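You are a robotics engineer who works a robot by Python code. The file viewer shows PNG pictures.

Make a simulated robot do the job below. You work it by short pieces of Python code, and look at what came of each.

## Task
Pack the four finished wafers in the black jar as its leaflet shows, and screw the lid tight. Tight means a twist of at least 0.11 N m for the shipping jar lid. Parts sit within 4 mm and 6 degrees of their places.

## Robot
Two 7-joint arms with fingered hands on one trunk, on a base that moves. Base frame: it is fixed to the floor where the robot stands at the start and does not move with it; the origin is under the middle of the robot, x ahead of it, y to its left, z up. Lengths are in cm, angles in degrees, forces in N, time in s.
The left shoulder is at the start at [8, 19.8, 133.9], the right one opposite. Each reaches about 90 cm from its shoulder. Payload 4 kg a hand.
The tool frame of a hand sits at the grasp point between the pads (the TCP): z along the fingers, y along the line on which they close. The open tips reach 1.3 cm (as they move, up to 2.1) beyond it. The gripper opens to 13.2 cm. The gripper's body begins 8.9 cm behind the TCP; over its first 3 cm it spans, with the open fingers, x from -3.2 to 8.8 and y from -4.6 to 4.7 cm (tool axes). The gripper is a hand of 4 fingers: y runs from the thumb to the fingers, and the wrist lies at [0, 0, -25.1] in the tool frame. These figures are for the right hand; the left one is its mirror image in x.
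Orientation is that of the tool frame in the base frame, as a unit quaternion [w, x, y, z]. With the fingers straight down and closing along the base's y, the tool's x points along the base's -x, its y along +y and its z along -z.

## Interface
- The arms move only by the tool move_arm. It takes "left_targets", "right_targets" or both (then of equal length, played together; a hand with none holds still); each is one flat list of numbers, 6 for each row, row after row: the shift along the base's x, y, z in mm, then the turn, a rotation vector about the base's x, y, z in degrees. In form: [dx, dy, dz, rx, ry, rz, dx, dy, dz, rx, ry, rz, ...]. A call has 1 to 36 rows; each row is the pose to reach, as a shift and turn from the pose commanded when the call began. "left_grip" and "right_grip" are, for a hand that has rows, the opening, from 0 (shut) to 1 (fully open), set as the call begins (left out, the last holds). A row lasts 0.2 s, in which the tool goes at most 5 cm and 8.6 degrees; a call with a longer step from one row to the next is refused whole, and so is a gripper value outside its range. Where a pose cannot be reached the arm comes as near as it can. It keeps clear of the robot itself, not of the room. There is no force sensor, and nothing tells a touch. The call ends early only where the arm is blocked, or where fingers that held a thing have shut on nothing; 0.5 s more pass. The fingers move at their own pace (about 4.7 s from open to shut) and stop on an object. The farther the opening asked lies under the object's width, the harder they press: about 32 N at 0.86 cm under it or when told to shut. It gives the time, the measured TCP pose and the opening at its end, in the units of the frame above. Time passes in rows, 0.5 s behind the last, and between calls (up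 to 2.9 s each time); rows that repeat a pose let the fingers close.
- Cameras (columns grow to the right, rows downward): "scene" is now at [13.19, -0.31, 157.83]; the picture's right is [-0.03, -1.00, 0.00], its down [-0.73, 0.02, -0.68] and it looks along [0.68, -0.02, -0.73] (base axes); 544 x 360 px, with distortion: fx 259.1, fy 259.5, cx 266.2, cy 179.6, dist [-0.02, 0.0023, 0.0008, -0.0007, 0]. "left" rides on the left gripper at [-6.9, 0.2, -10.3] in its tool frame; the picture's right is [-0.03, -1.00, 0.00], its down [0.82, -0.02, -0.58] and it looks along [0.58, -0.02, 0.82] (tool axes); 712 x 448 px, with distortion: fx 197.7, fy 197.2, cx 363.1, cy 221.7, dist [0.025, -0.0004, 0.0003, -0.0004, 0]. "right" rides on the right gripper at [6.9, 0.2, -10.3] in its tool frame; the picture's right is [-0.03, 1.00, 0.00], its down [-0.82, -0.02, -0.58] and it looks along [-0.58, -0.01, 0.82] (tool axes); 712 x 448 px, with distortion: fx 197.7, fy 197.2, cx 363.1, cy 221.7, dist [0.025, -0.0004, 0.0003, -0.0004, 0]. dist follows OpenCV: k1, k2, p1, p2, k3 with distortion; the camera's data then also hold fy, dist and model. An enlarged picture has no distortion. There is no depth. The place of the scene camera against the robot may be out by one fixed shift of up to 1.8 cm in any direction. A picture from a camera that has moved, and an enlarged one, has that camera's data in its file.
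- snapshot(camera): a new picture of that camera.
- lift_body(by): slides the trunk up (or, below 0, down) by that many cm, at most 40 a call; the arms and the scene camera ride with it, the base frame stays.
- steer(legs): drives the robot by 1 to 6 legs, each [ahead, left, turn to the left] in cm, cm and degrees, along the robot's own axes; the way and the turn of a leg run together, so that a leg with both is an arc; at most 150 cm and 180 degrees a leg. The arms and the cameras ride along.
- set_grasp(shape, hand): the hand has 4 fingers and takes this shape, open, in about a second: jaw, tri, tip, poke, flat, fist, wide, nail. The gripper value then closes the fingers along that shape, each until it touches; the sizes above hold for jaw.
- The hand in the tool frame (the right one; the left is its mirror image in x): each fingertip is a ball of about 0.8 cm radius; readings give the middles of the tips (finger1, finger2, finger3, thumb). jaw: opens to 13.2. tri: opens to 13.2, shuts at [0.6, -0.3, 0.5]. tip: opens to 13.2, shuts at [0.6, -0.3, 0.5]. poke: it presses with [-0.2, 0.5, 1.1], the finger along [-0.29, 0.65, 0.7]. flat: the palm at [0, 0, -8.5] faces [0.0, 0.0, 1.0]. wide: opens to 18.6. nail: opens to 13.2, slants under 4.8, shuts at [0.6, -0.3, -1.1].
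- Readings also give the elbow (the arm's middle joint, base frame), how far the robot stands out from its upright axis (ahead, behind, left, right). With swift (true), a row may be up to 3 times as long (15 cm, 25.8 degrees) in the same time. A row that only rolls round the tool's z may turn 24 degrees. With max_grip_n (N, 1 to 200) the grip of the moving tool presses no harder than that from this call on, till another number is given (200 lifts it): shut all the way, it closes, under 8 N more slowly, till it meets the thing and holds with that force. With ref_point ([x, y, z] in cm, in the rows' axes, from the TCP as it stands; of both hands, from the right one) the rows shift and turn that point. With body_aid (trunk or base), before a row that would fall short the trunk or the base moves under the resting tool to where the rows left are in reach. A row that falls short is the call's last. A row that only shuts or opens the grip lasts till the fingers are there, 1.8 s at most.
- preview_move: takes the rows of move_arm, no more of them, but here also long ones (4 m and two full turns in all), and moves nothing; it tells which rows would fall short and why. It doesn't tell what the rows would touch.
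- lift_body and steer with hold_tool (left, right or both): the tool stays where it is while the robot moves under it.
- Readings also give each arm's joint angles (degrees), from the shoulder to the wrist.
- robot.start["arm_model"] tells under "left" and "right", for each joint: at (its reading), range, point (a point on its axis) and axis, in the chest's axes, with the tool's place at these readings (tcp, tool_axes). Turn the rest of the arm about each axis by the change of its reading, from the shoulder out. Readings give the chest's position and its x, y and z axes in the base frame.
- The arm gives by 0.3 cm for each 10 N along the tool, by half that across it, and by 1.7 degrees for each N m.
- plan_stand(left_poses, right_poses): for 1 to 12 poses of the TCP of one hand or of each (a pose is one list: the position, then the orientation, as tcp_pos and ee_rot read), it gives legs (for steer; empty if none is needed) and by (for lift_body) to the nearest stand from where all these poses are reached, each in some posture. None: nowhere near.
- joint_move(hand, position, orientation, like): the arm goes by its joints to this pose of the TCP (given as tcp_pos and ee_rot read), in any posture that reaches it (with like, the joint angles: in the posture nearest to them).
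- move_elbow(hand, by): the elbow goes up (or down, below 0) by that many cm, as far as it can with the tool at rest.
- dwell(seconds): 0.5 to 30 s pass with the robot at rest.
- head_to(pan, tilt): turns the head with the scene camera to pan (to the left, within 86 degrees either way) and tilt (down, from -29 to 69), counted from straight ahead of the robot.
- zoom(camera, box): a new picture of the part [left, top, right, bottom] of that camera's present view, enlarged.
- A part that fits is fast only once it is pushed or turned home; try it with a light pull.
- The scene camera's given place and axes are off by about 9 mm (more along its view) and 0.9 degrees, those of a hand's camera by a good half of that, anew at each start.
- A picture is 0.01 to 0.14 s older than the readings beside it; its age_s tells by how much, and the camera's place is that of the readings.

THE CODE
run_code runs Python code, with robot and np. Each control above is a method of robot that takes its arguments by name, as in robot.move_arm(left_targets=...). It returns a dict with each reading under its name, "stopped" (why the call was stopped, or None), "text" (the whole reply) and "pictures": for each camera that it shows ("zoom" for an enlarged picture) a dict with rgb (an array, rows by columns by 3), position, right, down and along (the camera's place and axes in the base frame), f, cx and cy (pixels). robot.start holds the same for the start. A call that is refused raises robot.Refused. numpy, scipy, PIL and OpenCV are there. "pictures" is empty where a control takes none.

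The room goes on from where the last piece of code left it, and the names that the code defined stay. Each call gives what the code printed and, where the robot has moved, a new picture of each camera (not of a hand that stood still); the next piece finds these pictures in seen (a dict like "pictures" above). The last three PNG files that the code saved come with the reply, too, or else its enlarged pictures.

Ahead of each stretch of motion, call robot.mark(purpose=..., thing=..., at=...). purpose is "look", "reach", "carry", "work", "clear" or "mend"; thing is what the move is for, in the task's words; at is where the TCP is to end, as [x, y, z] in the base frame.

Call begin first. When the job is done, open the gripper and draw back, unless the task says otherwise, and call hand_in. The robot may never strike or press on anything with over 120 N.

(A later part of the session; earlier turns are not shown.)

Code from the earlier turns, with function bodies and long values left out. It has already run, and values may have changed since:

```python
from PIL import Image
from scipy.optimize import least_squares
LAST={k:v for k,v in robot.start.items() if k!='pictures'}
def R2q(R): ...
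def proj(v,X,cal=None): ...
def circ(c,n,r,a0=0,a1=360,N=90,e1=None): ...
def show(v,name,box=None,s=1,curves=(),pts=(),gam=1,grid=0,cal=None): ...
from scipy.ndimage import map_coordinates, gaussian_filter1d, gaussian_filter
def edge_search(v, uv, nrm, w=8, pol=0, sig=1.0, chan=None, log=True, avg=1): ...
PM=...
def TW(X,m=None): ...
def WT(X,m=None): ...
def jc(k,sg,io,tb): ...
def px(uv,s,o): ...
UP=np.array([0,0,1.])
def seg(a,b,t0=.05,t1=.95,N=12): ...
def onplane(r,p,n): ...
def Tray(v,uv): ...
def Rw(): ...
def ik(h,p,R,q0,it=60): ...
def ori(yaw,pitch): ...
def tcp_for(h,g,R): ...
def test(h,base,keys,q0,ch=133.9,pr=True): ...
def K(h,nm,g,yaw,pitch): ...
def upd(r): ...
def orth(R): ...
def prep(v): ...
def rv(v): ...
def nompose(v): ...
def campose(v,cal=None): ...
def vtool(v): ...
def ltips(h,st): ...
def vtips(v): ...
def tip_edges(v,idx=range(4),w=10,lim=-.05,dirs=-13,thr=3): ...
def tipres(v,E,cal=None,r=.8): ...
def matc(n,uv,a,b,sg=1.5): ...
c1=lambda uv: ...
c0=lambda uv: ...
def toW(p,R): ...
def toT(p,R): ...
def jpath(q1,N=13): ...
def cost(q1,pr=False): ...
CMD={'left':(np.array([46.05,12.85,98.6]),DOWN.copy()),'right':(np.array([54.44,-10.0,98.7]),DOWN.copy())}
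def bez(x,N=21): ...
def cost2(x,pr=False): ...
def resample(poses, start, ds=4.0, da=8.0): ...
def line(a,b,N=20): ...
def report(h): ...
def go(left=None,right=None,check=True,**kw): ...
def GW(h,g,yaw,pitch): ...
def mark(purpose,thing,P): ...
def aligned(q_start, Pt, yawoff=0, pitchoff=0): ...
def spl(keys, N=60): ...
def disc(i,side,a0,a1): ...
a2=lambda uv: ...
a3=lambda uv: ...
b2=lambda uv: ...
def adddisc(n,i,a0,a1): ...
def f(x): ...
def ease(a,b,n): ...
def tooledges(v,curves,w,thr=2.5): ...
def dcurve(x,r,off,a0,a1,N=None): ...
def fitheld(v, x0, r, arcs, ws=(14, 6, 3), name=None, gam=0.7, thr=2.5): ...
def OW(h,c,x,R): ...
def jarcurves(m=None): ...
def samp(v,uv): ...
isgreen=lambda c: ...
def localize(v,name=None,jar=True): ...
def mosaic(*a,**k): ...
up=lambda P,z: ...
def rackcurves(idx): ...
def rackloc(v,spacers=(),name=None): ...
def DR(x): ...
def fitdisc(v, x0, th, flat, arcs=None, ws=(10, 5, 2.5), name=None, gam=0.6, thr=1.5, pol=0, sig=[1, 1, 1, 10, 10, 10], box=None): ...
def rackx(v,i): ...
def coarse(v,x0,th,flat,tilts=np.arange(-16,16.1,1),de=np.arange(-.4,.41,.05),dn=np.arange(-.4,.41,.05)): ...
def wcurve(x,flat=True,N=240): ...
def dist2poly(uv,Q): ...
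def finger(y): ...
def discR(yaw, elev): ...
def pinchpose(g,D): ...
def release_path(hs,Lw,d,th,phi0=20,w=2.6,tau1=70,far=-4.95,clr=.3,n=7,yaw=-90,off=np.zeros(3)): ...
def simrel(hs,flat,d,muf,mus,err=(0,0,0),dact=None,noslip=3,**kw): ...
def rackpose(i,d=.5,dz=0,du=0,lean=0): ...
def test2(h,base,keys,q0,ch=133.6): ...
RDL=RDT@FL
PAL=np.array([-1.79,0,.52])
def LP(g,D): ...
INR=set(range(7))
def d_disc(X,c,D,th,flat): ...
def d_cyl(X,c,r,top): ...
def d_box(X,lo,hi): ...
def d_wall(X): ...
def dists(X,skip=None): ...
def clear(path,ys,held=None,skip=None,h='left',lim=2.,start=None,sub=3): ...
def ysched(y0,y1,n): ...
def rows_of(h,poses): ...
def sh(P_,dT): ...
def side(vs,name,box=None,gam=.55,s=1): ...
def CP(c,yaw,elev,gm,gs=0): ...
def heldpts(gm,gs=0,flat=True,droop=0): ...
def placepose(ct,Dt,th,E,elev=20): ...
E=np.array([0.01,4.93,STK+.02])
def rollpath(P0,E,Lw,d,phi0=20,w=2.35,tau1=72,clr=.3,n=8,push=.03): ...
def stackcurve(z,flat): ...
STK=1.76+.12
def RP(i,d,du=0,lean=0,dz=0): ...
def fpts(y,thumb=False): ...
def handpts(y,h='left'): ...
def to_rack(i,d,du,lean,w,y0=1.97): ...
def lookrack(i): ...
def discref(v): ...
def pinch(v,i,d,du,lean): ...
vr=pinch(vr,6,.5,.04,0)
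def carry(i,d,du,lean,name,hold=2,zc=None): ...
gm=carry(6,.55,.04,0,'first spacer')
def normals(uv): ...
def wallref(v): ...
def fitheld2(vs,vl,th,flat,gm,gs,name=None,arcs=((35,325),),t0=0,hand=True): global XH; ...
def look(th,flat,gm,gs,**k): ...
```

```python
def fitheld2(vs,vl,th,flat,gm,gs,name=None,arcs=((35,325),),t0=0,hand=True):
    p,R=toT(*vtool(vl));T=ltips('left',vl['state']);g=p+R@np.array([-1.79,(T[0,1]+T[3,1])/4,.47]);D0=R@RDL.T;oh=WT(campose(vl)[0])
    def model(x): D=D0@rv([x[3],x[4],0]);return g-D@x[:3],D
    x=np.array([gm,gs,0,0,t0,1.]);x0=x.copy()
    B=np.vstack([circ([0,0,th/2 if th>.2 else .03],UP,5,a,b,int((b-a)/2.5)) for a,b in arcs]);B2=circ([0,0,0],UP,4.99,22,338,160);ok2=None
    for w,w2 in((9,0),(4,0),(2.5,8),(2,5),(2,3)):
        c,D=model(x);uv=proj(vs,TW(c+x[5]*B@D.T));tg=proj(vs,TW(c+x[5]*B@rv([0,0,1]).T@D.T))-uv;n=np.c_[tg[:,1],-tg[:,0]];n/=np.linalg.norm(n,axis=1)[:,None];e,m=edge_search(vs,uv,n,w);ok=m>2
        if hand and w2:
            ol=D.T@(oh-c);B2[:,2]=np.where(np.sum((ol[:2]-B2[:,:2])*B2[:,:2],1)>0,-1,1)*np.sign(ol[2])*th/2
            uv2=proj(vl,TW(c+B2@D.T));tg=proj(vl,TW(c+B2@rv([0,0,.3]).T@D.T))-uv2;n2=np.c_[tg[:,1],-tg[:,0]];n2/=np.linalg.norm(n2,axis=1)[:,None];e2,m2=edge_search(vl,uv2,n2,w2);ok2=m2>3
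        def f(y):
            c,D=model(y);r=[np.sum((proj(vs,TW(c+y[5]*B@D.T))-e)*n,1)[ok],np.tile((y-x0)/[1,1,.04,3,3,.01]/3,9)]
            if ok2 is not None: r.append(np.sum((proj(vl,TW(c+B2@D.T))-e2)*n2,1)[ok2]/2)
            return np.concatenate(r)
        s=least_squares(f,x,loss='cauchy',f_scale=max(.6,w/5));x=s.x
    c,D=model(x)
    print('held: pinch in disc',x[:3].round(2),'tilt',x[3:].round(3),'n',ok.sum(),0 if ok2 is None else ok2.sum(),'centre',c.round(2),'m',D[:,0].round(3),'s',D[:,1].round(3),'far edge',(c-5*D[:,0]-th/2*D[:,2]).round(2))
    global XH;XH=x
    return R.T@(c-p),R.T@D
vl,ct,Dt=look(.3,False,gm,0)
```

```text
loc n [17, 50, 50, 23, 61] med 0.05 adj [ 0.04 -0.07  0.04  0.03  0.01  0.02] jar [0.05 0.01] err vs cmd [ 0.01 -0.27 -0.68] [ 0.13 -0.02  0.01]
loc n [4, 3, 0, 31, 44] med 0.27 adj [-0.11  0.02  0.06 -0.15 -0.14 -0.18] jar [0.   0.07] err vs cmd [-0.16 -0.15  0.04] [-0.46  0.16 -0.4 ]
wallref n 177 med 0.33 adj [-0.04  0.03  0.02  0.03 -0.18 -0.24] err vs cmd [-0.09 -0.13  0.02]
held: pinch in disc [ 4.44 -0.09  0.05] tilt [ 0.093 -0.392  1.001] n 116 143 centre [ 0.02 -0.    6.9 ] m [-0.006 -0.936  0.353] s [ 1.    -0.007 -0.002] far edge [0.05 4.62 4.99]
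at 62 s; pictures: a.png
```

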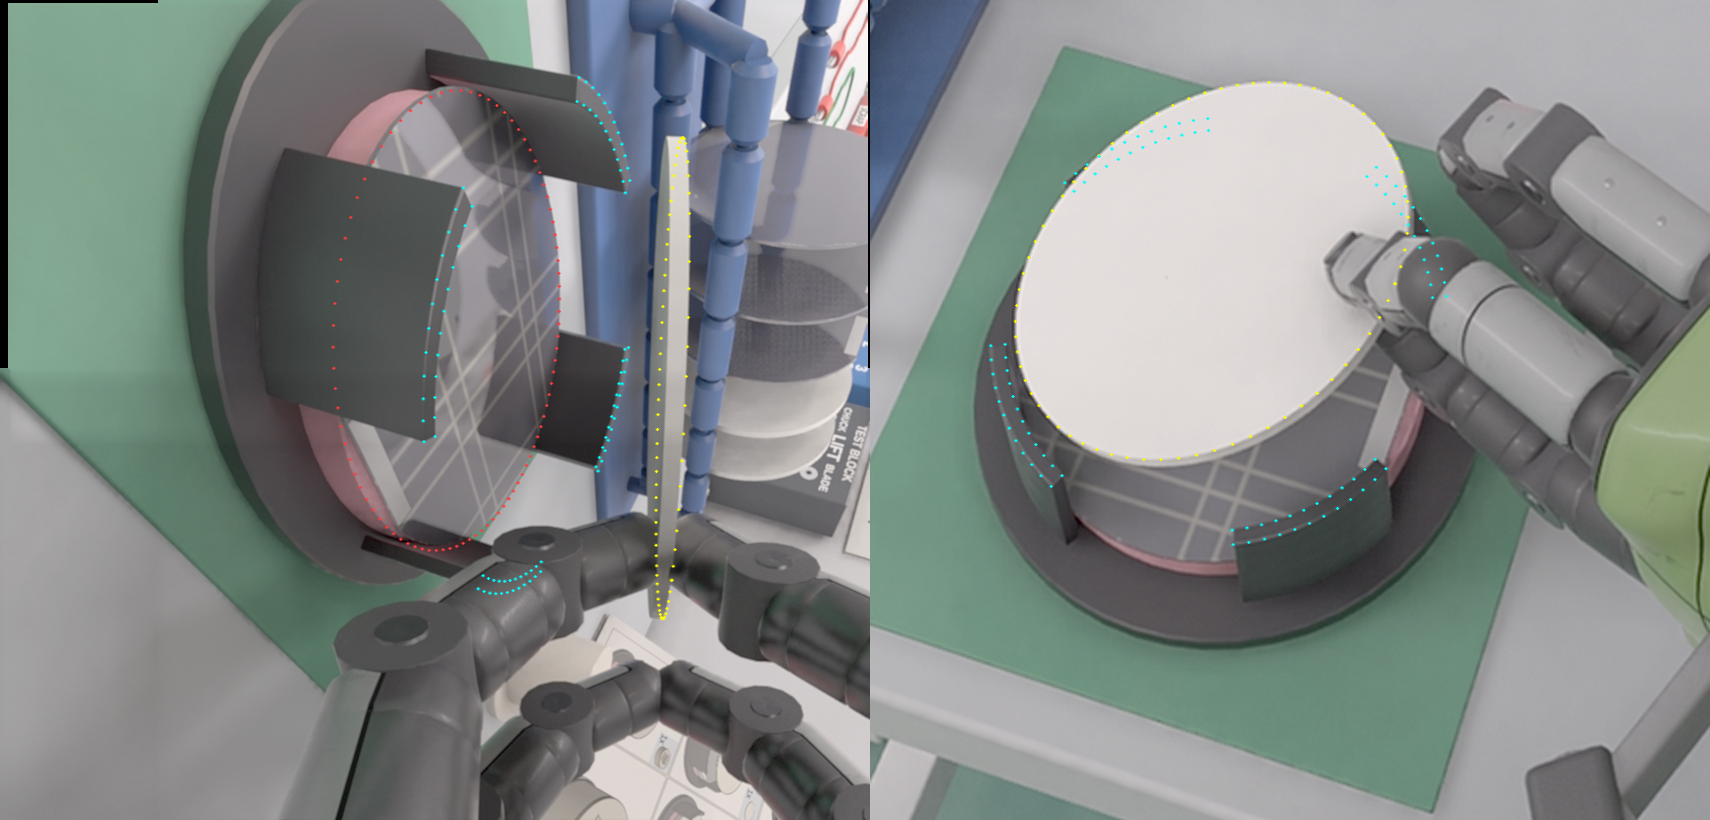

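```python
def lower(vl,ct,Dt,th,flat,far):
    global E
    CMD['left']=vtool(vl);E=np.array([0.01,far,STK+.02]);P0=toW(*placepose(ct,Dt,th,E+[0,0,.07]));H=CMD['left'][0][2]-P0[0][2]
    Pp=[up(P0,H*t) for t in(.92,.72,.47,.23,.07,0)]
    clear(Pp,.6,ct+circ([0,0,0],UP,5,0,360,144).clip(None,[4.73 if flat else 9,9,9])@Dt.T,lim=1.2)
    go(left=Pp)
    return look(th,flat,XH[0],XH[1],arcs=((35,195),(250,325)),t0=XH[4])
vl,ct,Dt=lower(vl,ct,Dt,.3,False,4.84)
```

```text
clearance [((0.13, 5), ('held', 'wall')), ((0.23, 5), ('held', 'stack')), ((0.73, 5), ('hand', 'wall')), ((0.94, 5), ('hand', 'pins')), ((0.96, 5), ('hand', 'stack'))]
left t 63.1 tcpT [ 1.38 -4.93  5.86] err [0.06 0.15 0.02] [-0.01  0.11  0.44] w 0.0 q [-62.3, -1.4, 32.2, 55.9, -25.1, -128.5, -27.6] chest [16.86, -0.12, 133.3] 
   tips [[-1.77, 0.69, 0.53], [1.8, 0.57, 0.42], [1.8, -0.39, 0.43], [-1.84, -0.51, 0.51]]
["left joints allow a turn about the tool's z of: [150.0, -200.0]"]
loc n [38, 50, 50, 21, 63] med 0.06 adj [ 0.03 -0.08  0.04  0.04 -0.    0.01] jar [ 0.04 -0.  ] err vs cmd [ 0.   -0.28 -0.68] [ 0.14 -0.02  0.  ]
loc n [0, 5, 0, 16, 25] med 0.13 adj [-0.07  0.03 -0.08  0.03  0.03 -0.08] jar [0.   0.01] err vs cmd [ 0.02  0.09 -0.13] [-0.09  0.13  0.28]
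wallref n 136 med 0.29 adj [-0.04  0.09 -0.02 -0.12  0.1  -0.29] err vs cmd [ 0.05  0.11 -0.08]
held: pinch in disc [ 4.17  0.09 -0.02] tilt [2.243 1.597 0.993] n 94 119 centre [-0.14  0.1   4.01] m [ 0.002 -0.95   0.313] s [0.999 0.013 0.033] far edge [-0.15  4.8   2.3 ]
at 63 s; pictures: scene, left, a.png
```

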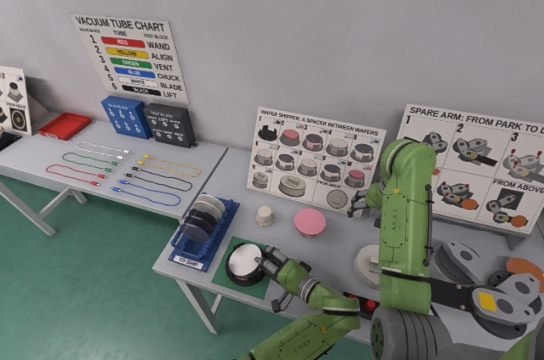

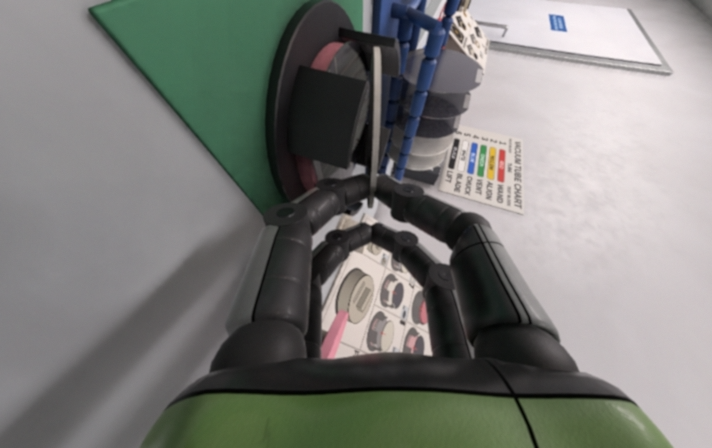

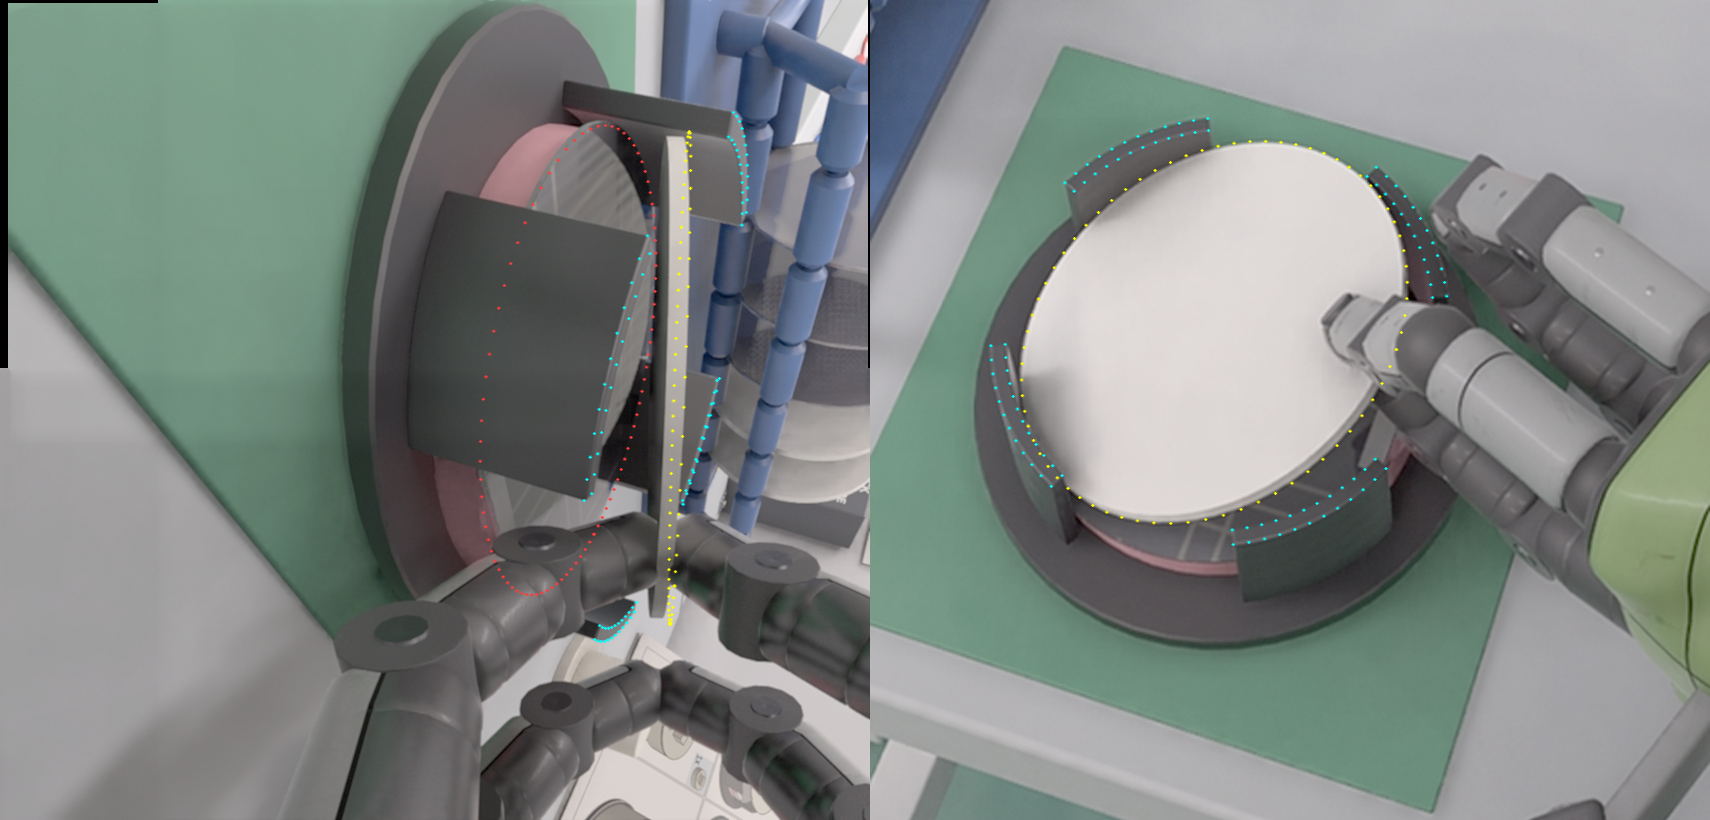

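```python
def inhand(x):
    T=ltips('left',LAST);Dt=RDL.T@rv([x[3],x[4],0]);return np.array([-1.79,(T[0,1]+T[3,1])/4,.47])-Dt@np.array(x[:3]),Dt
XH=np.array([4.44,-.09,.05,.09,-.39]);ct,Dt=inhand(XH)
def lower(vl,ct,Dt,th,flat,far):
    CMD['left']=vtool(vl);E=np.array([0.0,far,STK+.02]);P0=toW(*placepose(ct,Dt,th,E+[0,0,.09]));H=CMD['left'][0][2]-P0[0][2]
    Pp=[up(P0,H*t) for t in(.92,.72,.47,.23,.07,0)];hp=ct+circ([0,0,th/2],UP,5,0,360,73).clip(None,[4.73 if flat else 9,9,9])@Dt.T
    clear(Pp,.6,hp,lim=1.2)
    go(left=Pp)
    vl=mosaic('left',[150,0,440,275],3);vs=mosaic('scene',[207,232,297,302],6);localize(vs);localize(vl,jar=False);vl['adj']*=.5;wallref(vl);p,R=vtool(vl);dc=p+hp@R.T
    a=show(vl,None,gam=.55,curves=[dc]+jarcurves()[:1]);b=show(vs,None,[60,0,480,420],2,gam=.55,curves=[dc]+jarcurves()[:1]);hh=min(len(a),len(b));Image.fromarray(np.hstack([a[:hh],b[:hh]])).save('a.png')
    print('far edge',WT(p+R@(ct-5*Dt[:,0]-th/2*Dt[:,2])).round(2),'stack',STK);return vl
def release(vl,ct,Dt,th,flat,name,tau1=72,push=0.):
    global STK
    CMD['left']=vtool(vl);p,R=toT(*CMD['left']);Ef=p+R@(ct-5*Dt[:,0]-th/2*Dt[:,2]);dz=min(0,STK+.04-Ef[2]);P0T=(p+[0,0,dz],R);P0=toW(*P0T);Lw=9.73 if flat else 10.
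    PRl=rollpath(P0T,[Ef[0],Ef[1],STK],Lw,Lw-5-XH[0],tau1=tau1,push=push);clear([P0]+PRl,.8+2.35/2,start=P0,lim=1.2)
    mark('clear',name,PRl[-1])
    go(left=[P0]*6+PRl,left_grip=2.35/13.2);STK+=th
    v=mosaic('left',[290,0,580,240],3);localize(v,jar=False);v['adj']*=.5;wallref(v)
    show(v,'b.png',s=1.3,gam=.55,curves=[stackcurve(STK,flat)]+jarcurves()[:1])
release(vl,ct,Dt,.3,False,'first spacer',68,-.05)
```

```text
lower tip [-0.03 -4.49  3.48] -> [-0.07 -5.28  2.98]
clearance [((0.28, 4), ('hand', 'stack')), ((0.44, 0), ('hand', 'wall')), ((0.78, 0), ('hand', 'flange')), ((0.99, 0), ('hand', 'pins'))]
left t 67.9 tcpT [ 1.32 -4.76  4.95] err [ 0.    0.19 -0.04] [0.44 0.14 0.5 ] w 2.48 q [-44.5, -26.7, 47.2, 89.1, 5.9, -103.6, -46.5] chest [16.86, -0.08, 133.3] 
   tips [[-1.84, 2.0, 0.53], [1.77, 1.96, 0.39], [1.8, -1.92, 0.48], [-1.79, -1.98, 0.51]]
["left joints allow a turn about the tool's z of: [120.0, -220.0]"]
loc n [12, 11, 0, 15, 27] med 0.18 adj [-0.13 -0.03  0.02 -0.18 -0.01 -0.01] jar [0.   0.01] err vs cmd [-0.11  0.05  0.02] [0.28 0.01 0.48]
wallref n 152 med 0.42 adj [-0.07 -0.02  0.   -0.06 -0.05 -0.12] err vs cmd [-0.06  0.07  0.01]
at 68 s; pictures: scene, left, b.png
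```

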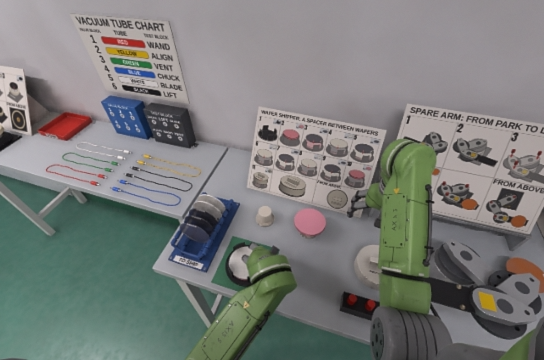

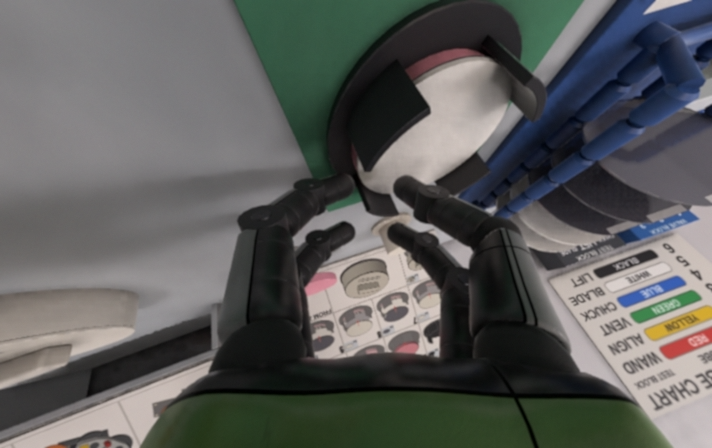

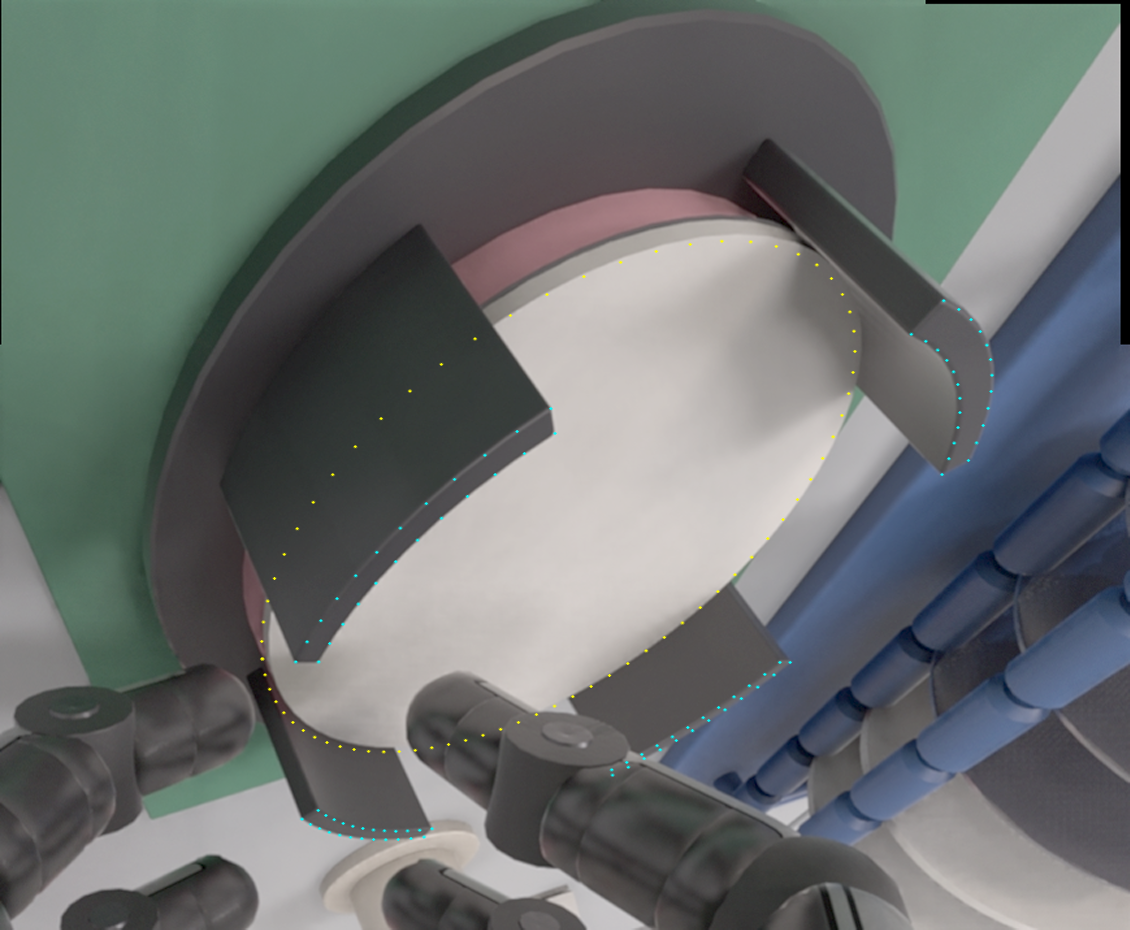

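```python
for lean in(6,10,14):
    for y in(1.15,.85,.5): print(lean,y,end=' ');clear([RP(1,.55,-.08,lean)],y,start=RP(1,.55,-.08,lean,2),lim=1)
print([round(PM['d%d'%i],2) for i in range(7)])
```

```text
6 1.15 clearance [((0.04, 0), ('hand', 'd2')), ((0.2, 0), ('hand', 'd1'))]
6 0.85 clearance [((-0.09, 0), ('hand', 'd1')), ((0.1, 0), ('hand', 'd2'))]
6 0.5 clearance [((-0.44, 0), ('hand', 'd1')), ((0.12, 0), ('hand', 'd2'))]
10 1.15 clearance [((0.19, 0), ('hand', 'd1')), ((0.2, 0), ('hand', 'd2'))]
10 0.85 clearance [((-0.1, 0), ('hand', 'd1')), ((0.3, 0), ('hand', 'd2'))]
10 0.5 clearance [((-0.45, 0), ('hand', 'd1')), ((0.3, 0), ('hand', 'd2'))]
14 1.15 clearance [((0.18, 0), ('hand', 'd1')), ((0.36, 0), ('hand', 'd2'))]
14 0.85 clearance [((-0.12, 0), ('hand', 'd1')), ((0.46, 0), ('hand', 'd2'))]
14 0.5 clearance [((-0.45, 0), ('hand', 'd1')), ((0.48, 0), ('hand', 'd2'))]
[-0.95, 1.92, 4.72, 7.32, 10.27, 13.06, 15.85]
at 68 s; pictures: none, as the robot has not moved
```

```python
def discref(v):
    # rims of the discs in the rack, each taken as a band with two edges
    a0=v['adj'].copy();Cs=[]
    for j in INR: Cs.append((TW(disc(j,-1,-15 if j>3 else 22,85)(PM)),TW(disc(j,1,-15 if j>3 else 22,85)(PM))))
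    Ls=[TW(disc(j,0,-48,-22)(PM)) for j in INR if abs(PM['d%d'%j]-WT(campose(v)[0])[0])>1.5]
    im=gaussian_filter(v['rgb'].astype(np.float32),(1,1,0));ts=np.arange(-9,9.1,.5)
    def grad(Pp,n): g=lambda Q:np.stack([map_coordinates(im[...,c],[Q[...,1],Q[...,0]],order=1) for c in range(3)],-1);return np.linalg.norm(g(Pp+n[:,None]*.7)-g(Pp-n[:,None]*.7),axis=-1)
    for it in range(2):
        E_=[]
        for a,b in Cs:
            ua,ub=proj(v,a),proj(v,b);n=normals((ua+ub)/2);sc=np.sqrt(grad(ua[:,None]+ts[None,:,None]*n[:,None],n)*grad(ub[:,None]+ts[None,:,None]*n[:,None],n));k=sc.argmax(1)
            E_.append(((a+b)/2,(ua+ub)/2+ts[k][:,None]*n,n,sc.max(1)>4))
        for cu in Ls: uv=proj(v,cu);n=normals(uv);e,m=edge_search(v,uv,n,7);E_.append((cu,e,n,m>4))
        def f(x):
            v['adj']=x;return np.concatenate([np.sum((proj(v,cu)-e)*n,1)[ok]/1.5 for cu,e,n,ok in E_]+[(x-a0)/[.08,.08,.08,.05,.05,.05]])
        s=least_squares(f,v['adj'],loss='cauchy',f_scale=1.,x_scale=.1);f(s.x)
    p,R=vtool(v);print('discref n',len(s.fun)-6,'change',(s.x-a0).round(2),'err vs cmd',(Rw().T@(p-CMD['left'][0])).round(2),'grip pt',WT(p+R@PAL).round(2))
Pp=to_rack(1,.55,-.06,10,.75)
mark('reach','second wafer',RP(1,.55,-.06,10))
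go(left=Pp,left_grip=.75/13.2)
vr=lookrack(1)
vs=mosaic('scene',[207,232,297,302],6);localize(vs);show(vs,'b.png',s=2,gam=.55,curves=[stackcurve(STK,False)]+jarcurves()[:1]);
```

```text
clearance [((0.8, 0), ('hand', 'stack')), ((0.9, 16), ('hand', 'd1')), ((1.35, 0), ('hand', 'wall'))]
clearance [((0.18, 0), ('hand', 'd2')), ((0.24, 0), ('hand', 'd1'))]
left t 71.8 tcpT [ 1.51 18.42 13.99] err [-0.14  0.05  0.06] [-0.28  0.56  0.19] w 0.73 q [-11.7, -16.4, 68.4, 67.4, 23.5, -131.8, 31.7] chest [16.92, -0.05, 133.17] 
   tips [[-1.75, 1.18, 0.5], [1.74, 1.17, 0.5], [1.72, -1.18, 0.51], [-1.89, -1.15, 0.48]]
["left joints allow a turn about the tool's z of: [210.0, -140.0]"]
rackloc n [0, 0, 0, 0, 9, 0, 19, 8] med 0.05 adj [ 0.07 -0.05 -0.04 -0.   -0.01  0.01] err vs cmd [-0.1   0.02  0.  ] [-0.28  0.64  0.17] grip pt [ 1.76 17.   12.7 ]
discref n 63 change [ 0.02 -0.03  0.08 -0.01 -0.02  0.  ] err vs cmd [-0.07 -0.    0.08] grip pt [ 1.79 16.98 12.78]
loc n [50, 50, 50, 50, 101] med 0.22 adj [ 0.04 -0.11  0.07  0.07  0.02 -0.  ] jar [ 0.03 -0.  ] err vs cmd [ 0.05 -0.18 -0.65] [ 0.11  0.02 -0.01]
at 72 s; pictures: scene, left, a.png, b.png
```

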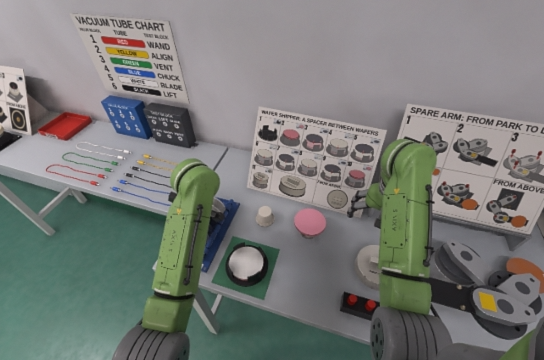

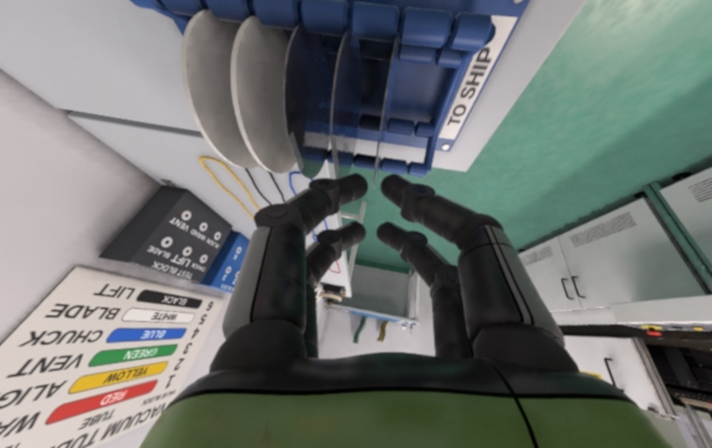

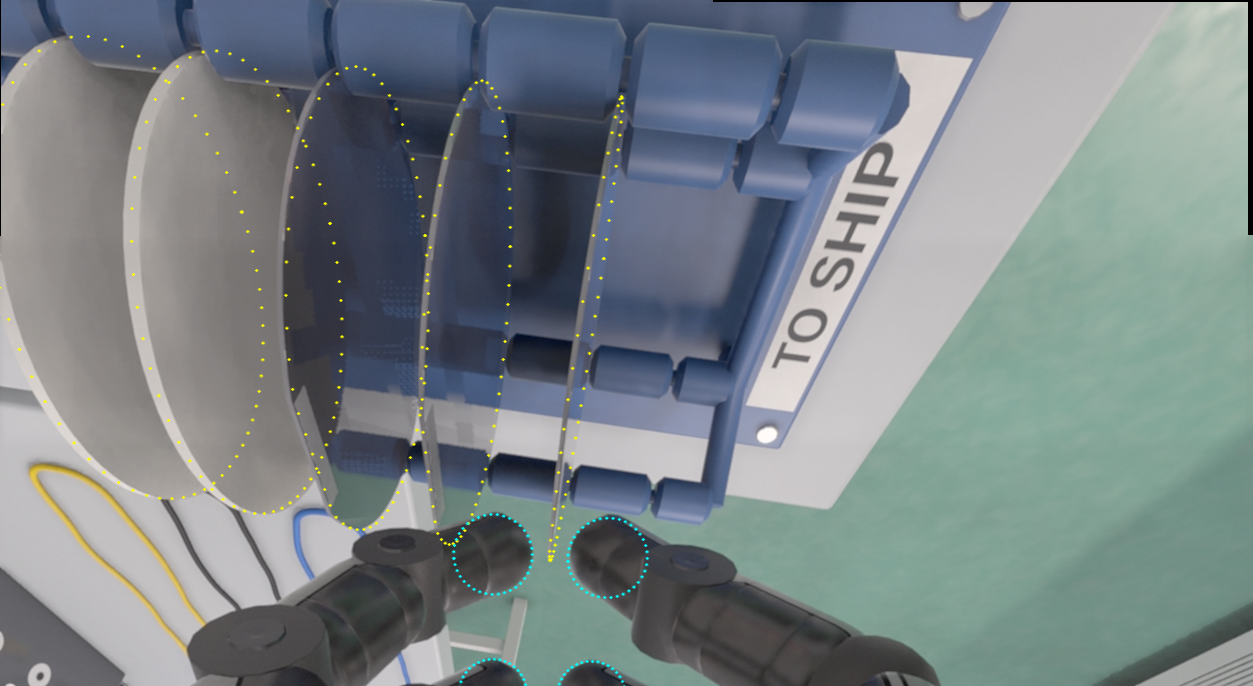

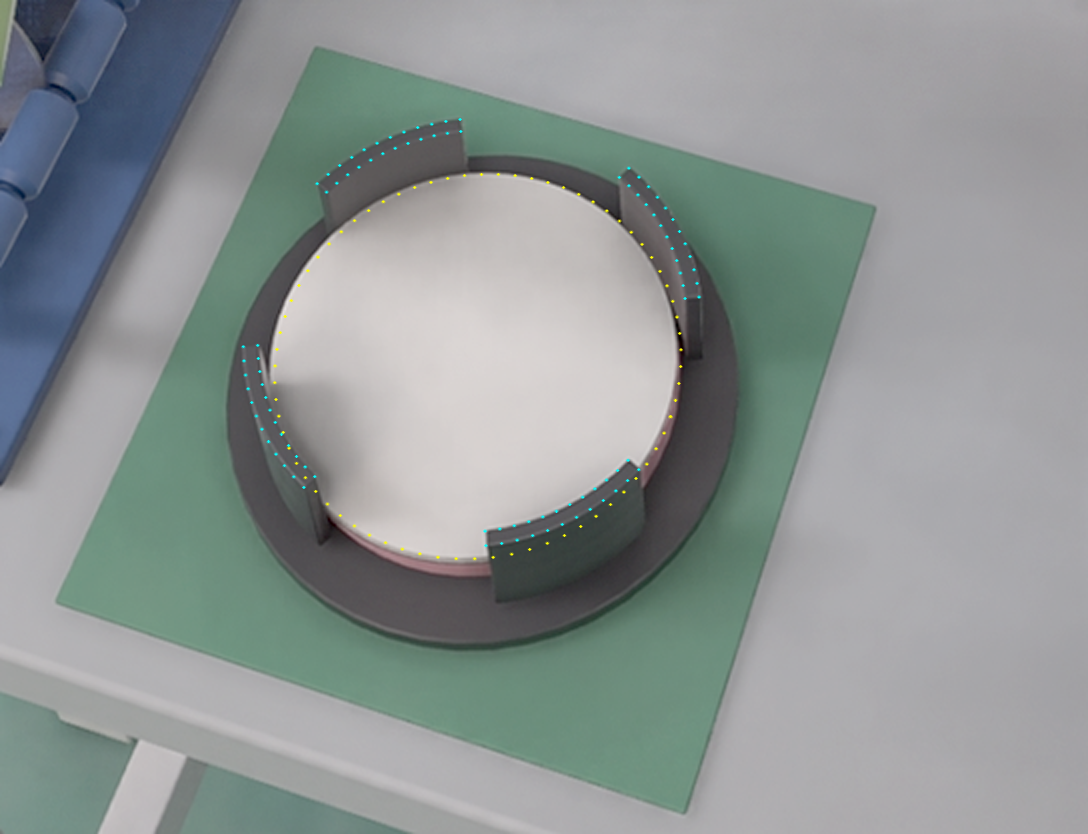

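```python
def pinch(v,i,d,du,lean):
    CMD['left']=vtool(v);Pg=RP(i,d,du,lean)
    go(left=[up(Pg,z) for z in(1.3,.45,0)])
    go(left=[Pg]*4,left_grip=0,max_grip_n=20)
    return lookrack(i)
vr=pinch(vr,1,.58,-.02,10)
```

```text
left t 73.5 tcpT [ 1.6  18.2  12.02] err [-0.08 -0.17  0.12] [-0.14 -0.08  0.12] w 0.73 q [-12.0, -16.9, 65.4, 68.3, 20.4, -126.9, 30.1] chest [16.91, -0.05, 133.17] 
   tips [[-1.75, 1.18, 0.5], [1.74, 1.17, 0.5], [1.72, -1.18, 0.51], [-1.89, -1.15, 0.48]]
["left joints allow a turn about the tool's z of: [210.0, -140.0]"]
left t 74.8 tcpT [ 1.57 18.21 12.  ] err [-0.12 -0.16  0.1 ] [0.08 0.09 0.01] w 0.01 q [-12.0, -16.8, 65.4, 68.3, 20.4, -127.0, 30.1] chest [16.9, -0.04, 133.17] 
   tips [[-1.75, 0.62, 0.31], [1.71, 0.54, 0.4], [1.8, -0.39, 0.5], [-1.86, -0.46, 0.5]]
["left joints allow a turn about the tool's z of: [210.0, -140.0]"]
rackloc n [0, 0, 0, 0, 7, 0, 20, 8] med 0.06 adj [ 0.09  0.02 -0.1   0.01 -0.02  0.03] err vs cmd [ 0.01 -0.09 -0.03] [0.02 0.08 0.06] grip pt [ 1.91 16.9  10.63]
discref n 57 change [-0.03 -0.02  0.11 -0.   -0.    0.  ] err vs cmd [-0.01 -0.13  0.08] grip pt [ 1.89 16.86 10.74]
at 75 s; pictures: scene, left, a.png
```

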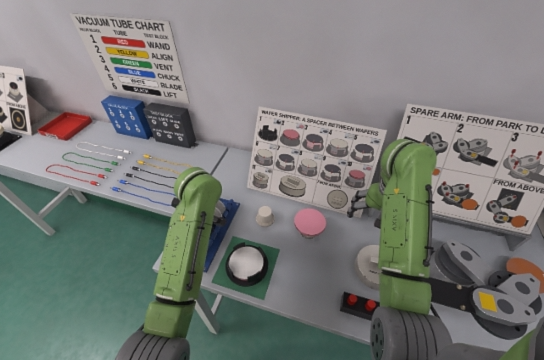

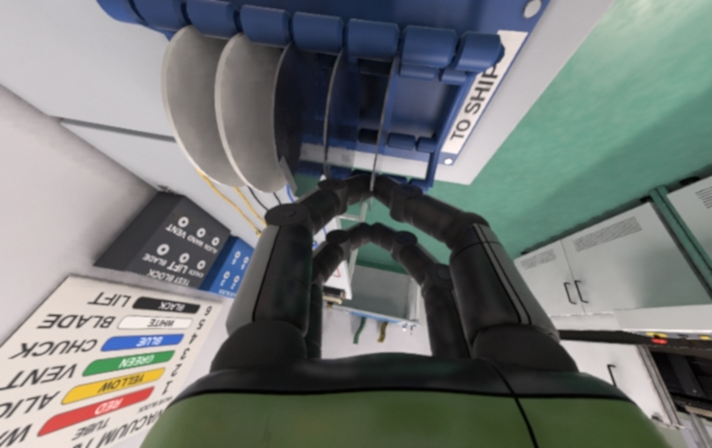

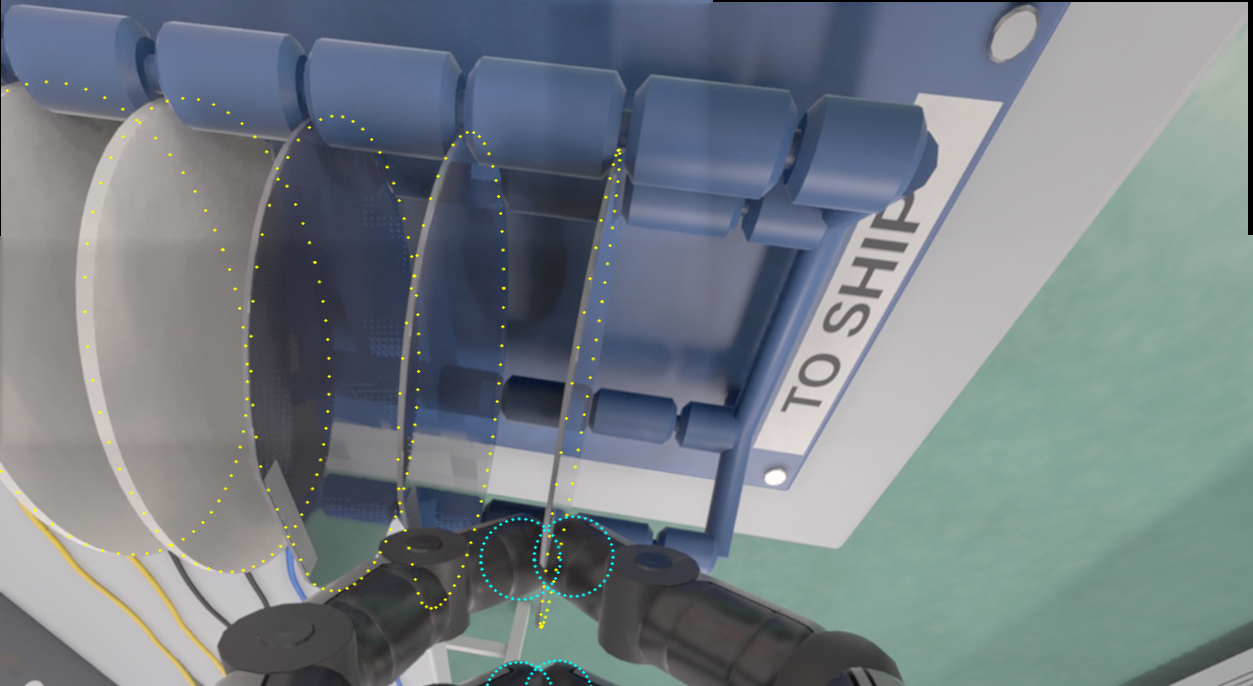

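```python
mark('carry','second wafer',LP([0,-4,STK+3.3],discR(-90,30)))
za=mosaic('left',[310,20,440,220],4);C0=CMD['left']
go(left=[up(C0,.4),up(C0,1.2)])
zb_=mosaic('left',[310,20,440,220],4);side([za,zb_],'a.png')
```

```text
left t 75.7 tcpT [ 1.67 18.43 13.21] err [-0.01  0.06  0.11] [ 0.01 -0.04  0.14] w 0.01 q [-11.9, -16.8, 67.2, 68.1, 21.7, -129.2, 30.8] chest [16.92, -0.06, 133.17] 
   tips [[-1.75, 0.62, 0.31], [1.71, 0.54, 0.4], [1.8, -0.39, 0.5], [-1.86, -0.46, 0.5]]
["left joints allow a turn about the tool's z of: [210.0, -140.0]"]
at 76 s; pictures: scene, left, a.png
```

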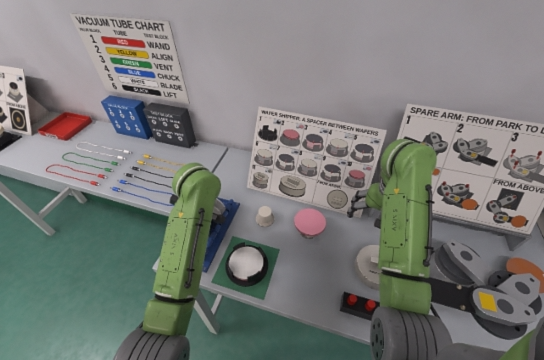

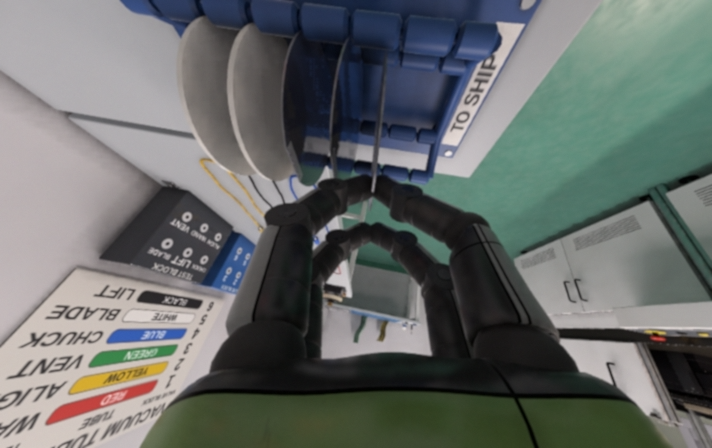

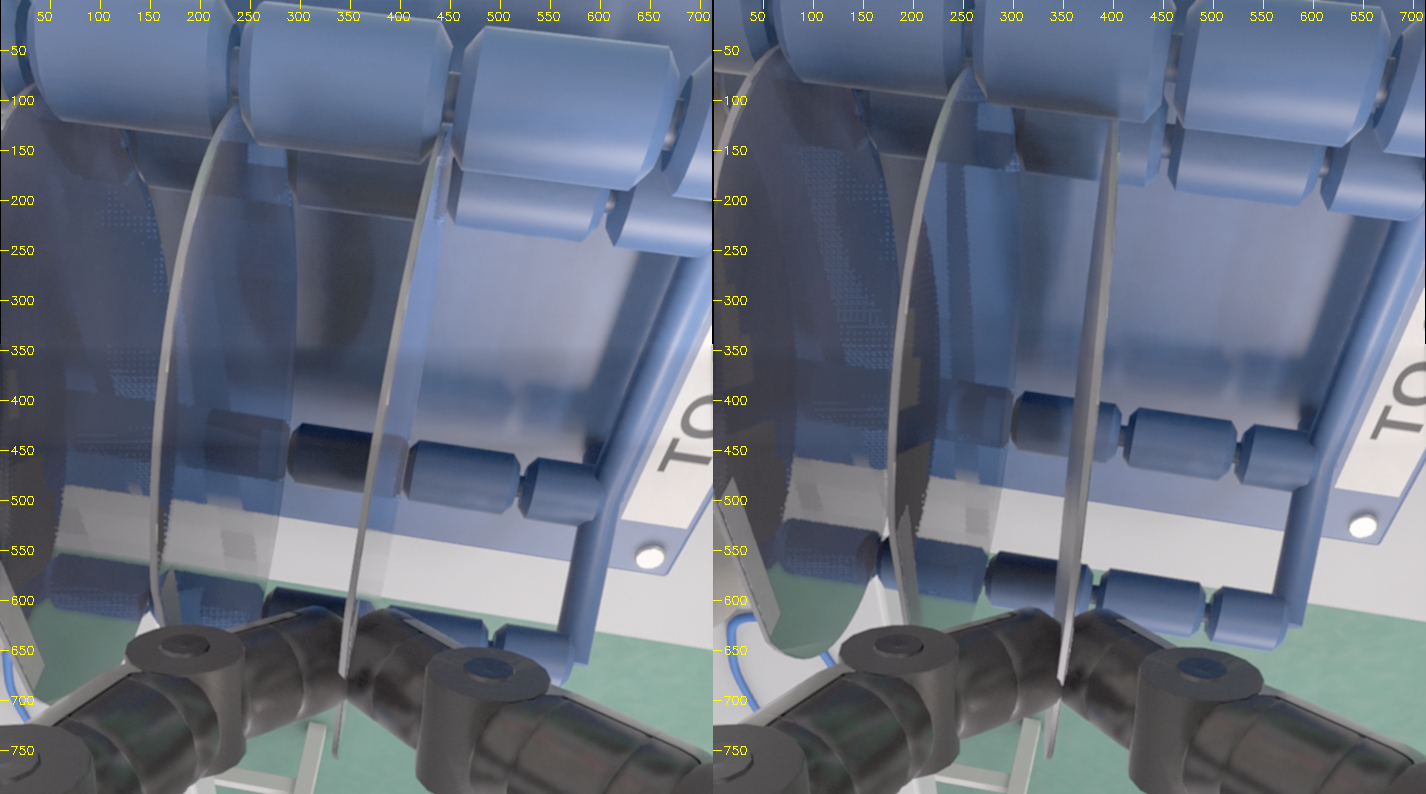

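```python
def carry(i,d,du,lean,name,lifted=0,rel=0,zc=7.2):
    flat=i<4;gm=(4.73 if flat else 5)-d;u=PM['d%d'%i]+du;C0=up(CMD['left'],-lifted);fr=-1 if flat else 0
    def CPl(c,yaw,elev): return LP(np.array(c,float)+discR(yaw,elev)[:,0]*gm,discR(yaw,elev+rel))
    e0=90+lean-rel;uc=u+gm*np.sin(np.radians(lean-rel))
    first=[up(C0,z) for z in(.4,1.2) if z>lifted]+[sh(C0,[fr*.15,0,2.4])]
    keys=[first[-1]]+[CPl(*k) for k in(([uc+fr*.5,16.4,11],0,e0),([uc+fr*1.1,13,13.2],-1,e0-(lean-rel)*.4),([u*.75+fr,7.5,13.3],-22,86),([u*.3+fr*.4,2.6,11.8],-62,74),([0,.4,9.4],-86,48),([0,.25,zc],-90,20))]
    Pp=resample(spl(keys),first[-1],2.5,7.5);Pp=first+Pp[:-1]+ease(Pp[-2],Pp[-1],2);k=len(first)-1
    clear(Pp[k:],.6,heldpts(gm,0,flat,-rel),skip=i,start=up(C0,1.2),lim=2.3)
    mark('carry',name,LP([0,-4,STK+3.3],discR(-90,20+rel)))
    go(left=Pp);INR.discard(i);return gm
gm=carry(1,.5,-.02,10,'second wafer',1.2,3)
vl,ct,Dt=look(.12,True,gm,0,t0=2)
```

```text
clearance [((0.14, 0), ('held', 'rail')), ((1.52, 0), ('hand', 'd2')), ((1.54, 22), ('held', 'wall')), ((1.68, 0), ('held', 'd2'))]
left t 80.7 tcpT [ 1.34 -4.79  9.19] err [-0.04  0.09  0.05] [-0.45 -0.15 -0.15] w 0.01 q [-61.8, -7.8, 42.0, 59.6, -22.9, -129.4, -31.6] chest [17.07, -0.14, 133.22] 
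   tips [[-1.75, 0.62, 0.31], [1.71, 0.54, 0.4], [1.8, -0.39, 0.5], [-1.71, -0.59, 0.48]]
["left joints allow a turn about the tool's z of: [140.0, -200.0]"]
loc n [16, 50, 50, 25, 65] med 0.04 adj [ 0.03 -0.07  0.04  0.03  0.01  0.01] jar [0.04 0.  ] err vs cmd [ 0.02 -0.28 -0.68] [ 0.13 -0.01 -0.  ]
loc n [2, 3, 0, 33, 47] med 0.24 adj [-0.2   0.01 -0.18 -0.18 -0.81 -0.3 ] jar [0.   0.04] err vs cmd [-0.19 -0.07  0.03] [-0.33 -0.97 -0.47]
wallref n 173 med 0.32 adj [-0.01 -0.01 -0.1   0.   -0.18 -0.23] err vs cmd [-0.04 -0.01 -0.01]
held: pinch in disc [ 4.14 -0.07  0.07] tilt [-1.278 -0.104  1.004] n 116 144 centre [ 0.05 -0.    6.91] m [-0.009 -0.917  0.398] s [ 1.    -0.016 -0.015] far edge [0.09 4.56 4.87]
at 81 s; pictures: scene, left, a.png
```

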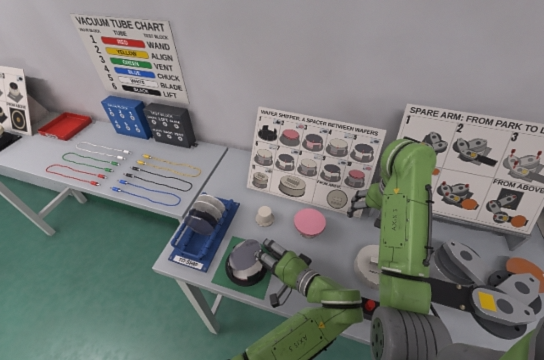

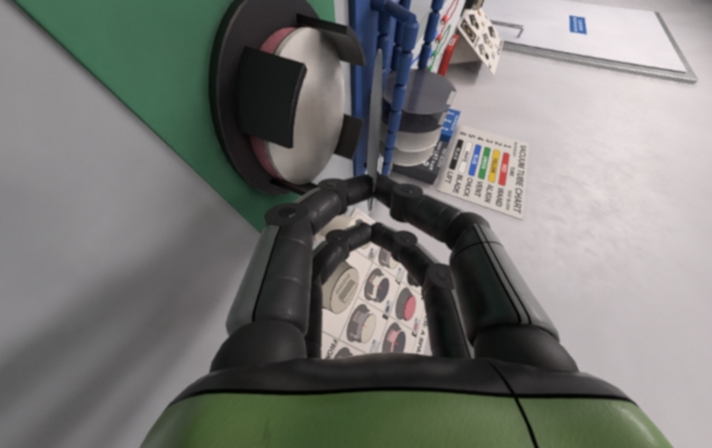

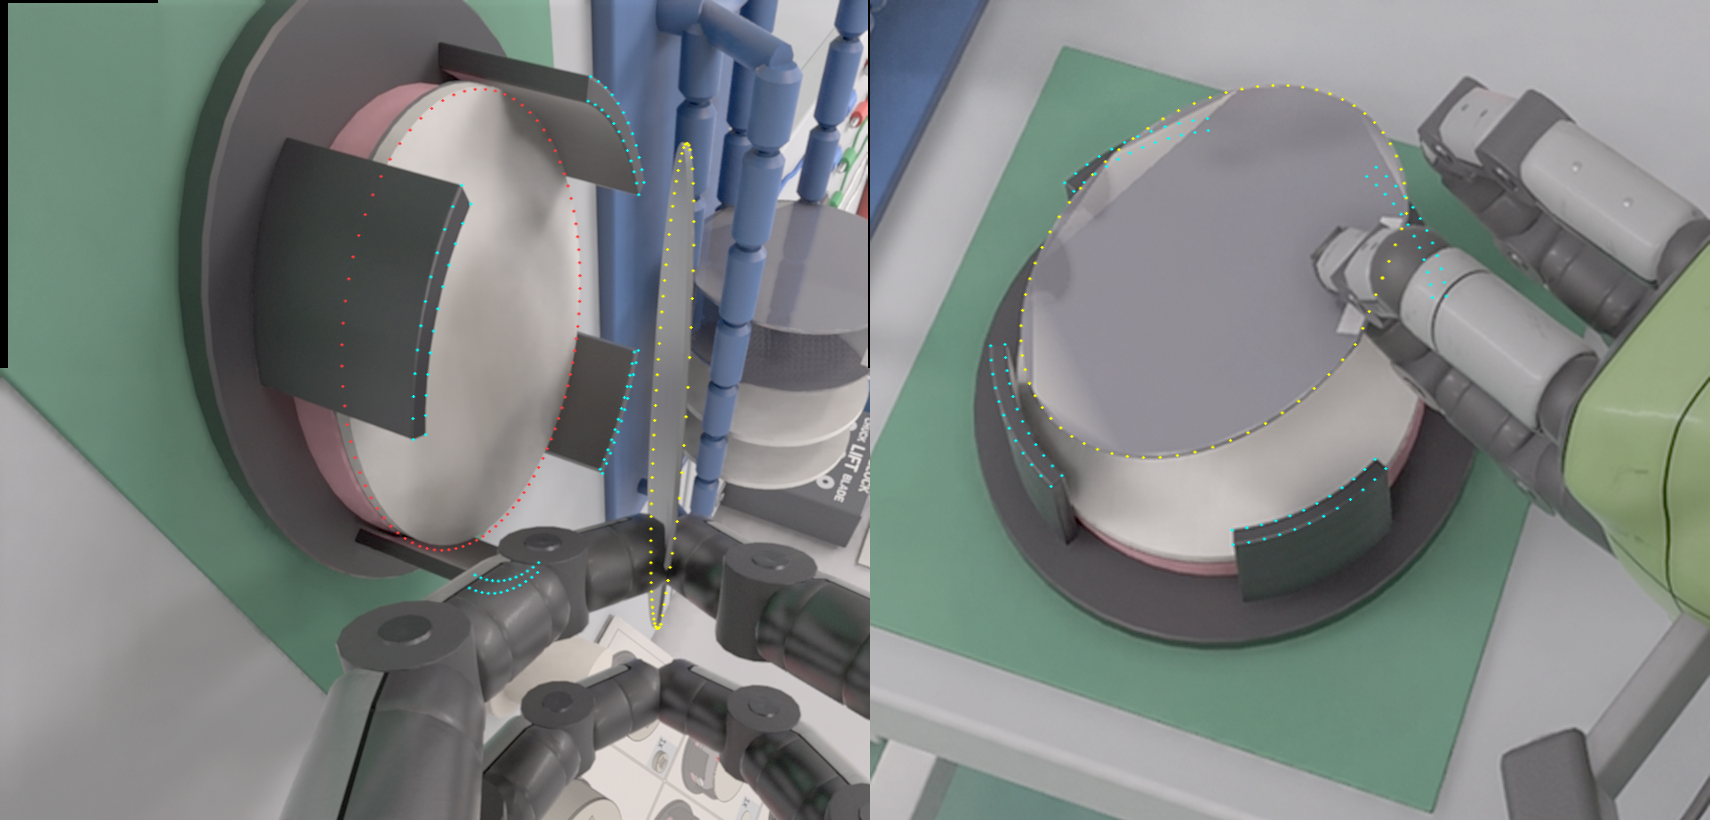

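```python
def spin(vl,ct,Dt,uvs):
    vs=mosaic('scene',[207,232,297,302],6);localize(vs);p,R=toT(*vtool(vl));c,D=p+R@ct,R@Dt;out=[]
    for uv in uvs:
        X=D.T@(onplane(Tray(vs,px((uv[0]-870,uv[1]),2,[60,0])),c+.06*D[:,2],D[:,2])-c);out.append(X);print(X.round(2),np.degrees(np.arctan2(X[1],X[0])).round(1))
    show(vs,'b.png',[260,80,360,190],8,gam=.6,curves=[TW(c+np.array([[4.13,1.5,.06],[4.13,-1.5,.06],[4.73,1.5,.06],[4.73,-1.5,.06]])@D.T)])
    return out
spin(vl,ct,Dt,[(1337,331),(1385,217)]);
```

```text
loc n [16, 50, 50, 25, 65] med 0.04 adj [ 0.03 -0.07  0.05  0.03  0.01  0.01] jar [0.04 0.  ] err vs cmd [ 0.02 -0.28 -0.67] [ 0.13 -0.01  0.  ]
[ 4.11 -1.44  0.06] -19.3
[4.19 1.56 0.06] 20.4
at 81 s; pictures: b.png
```

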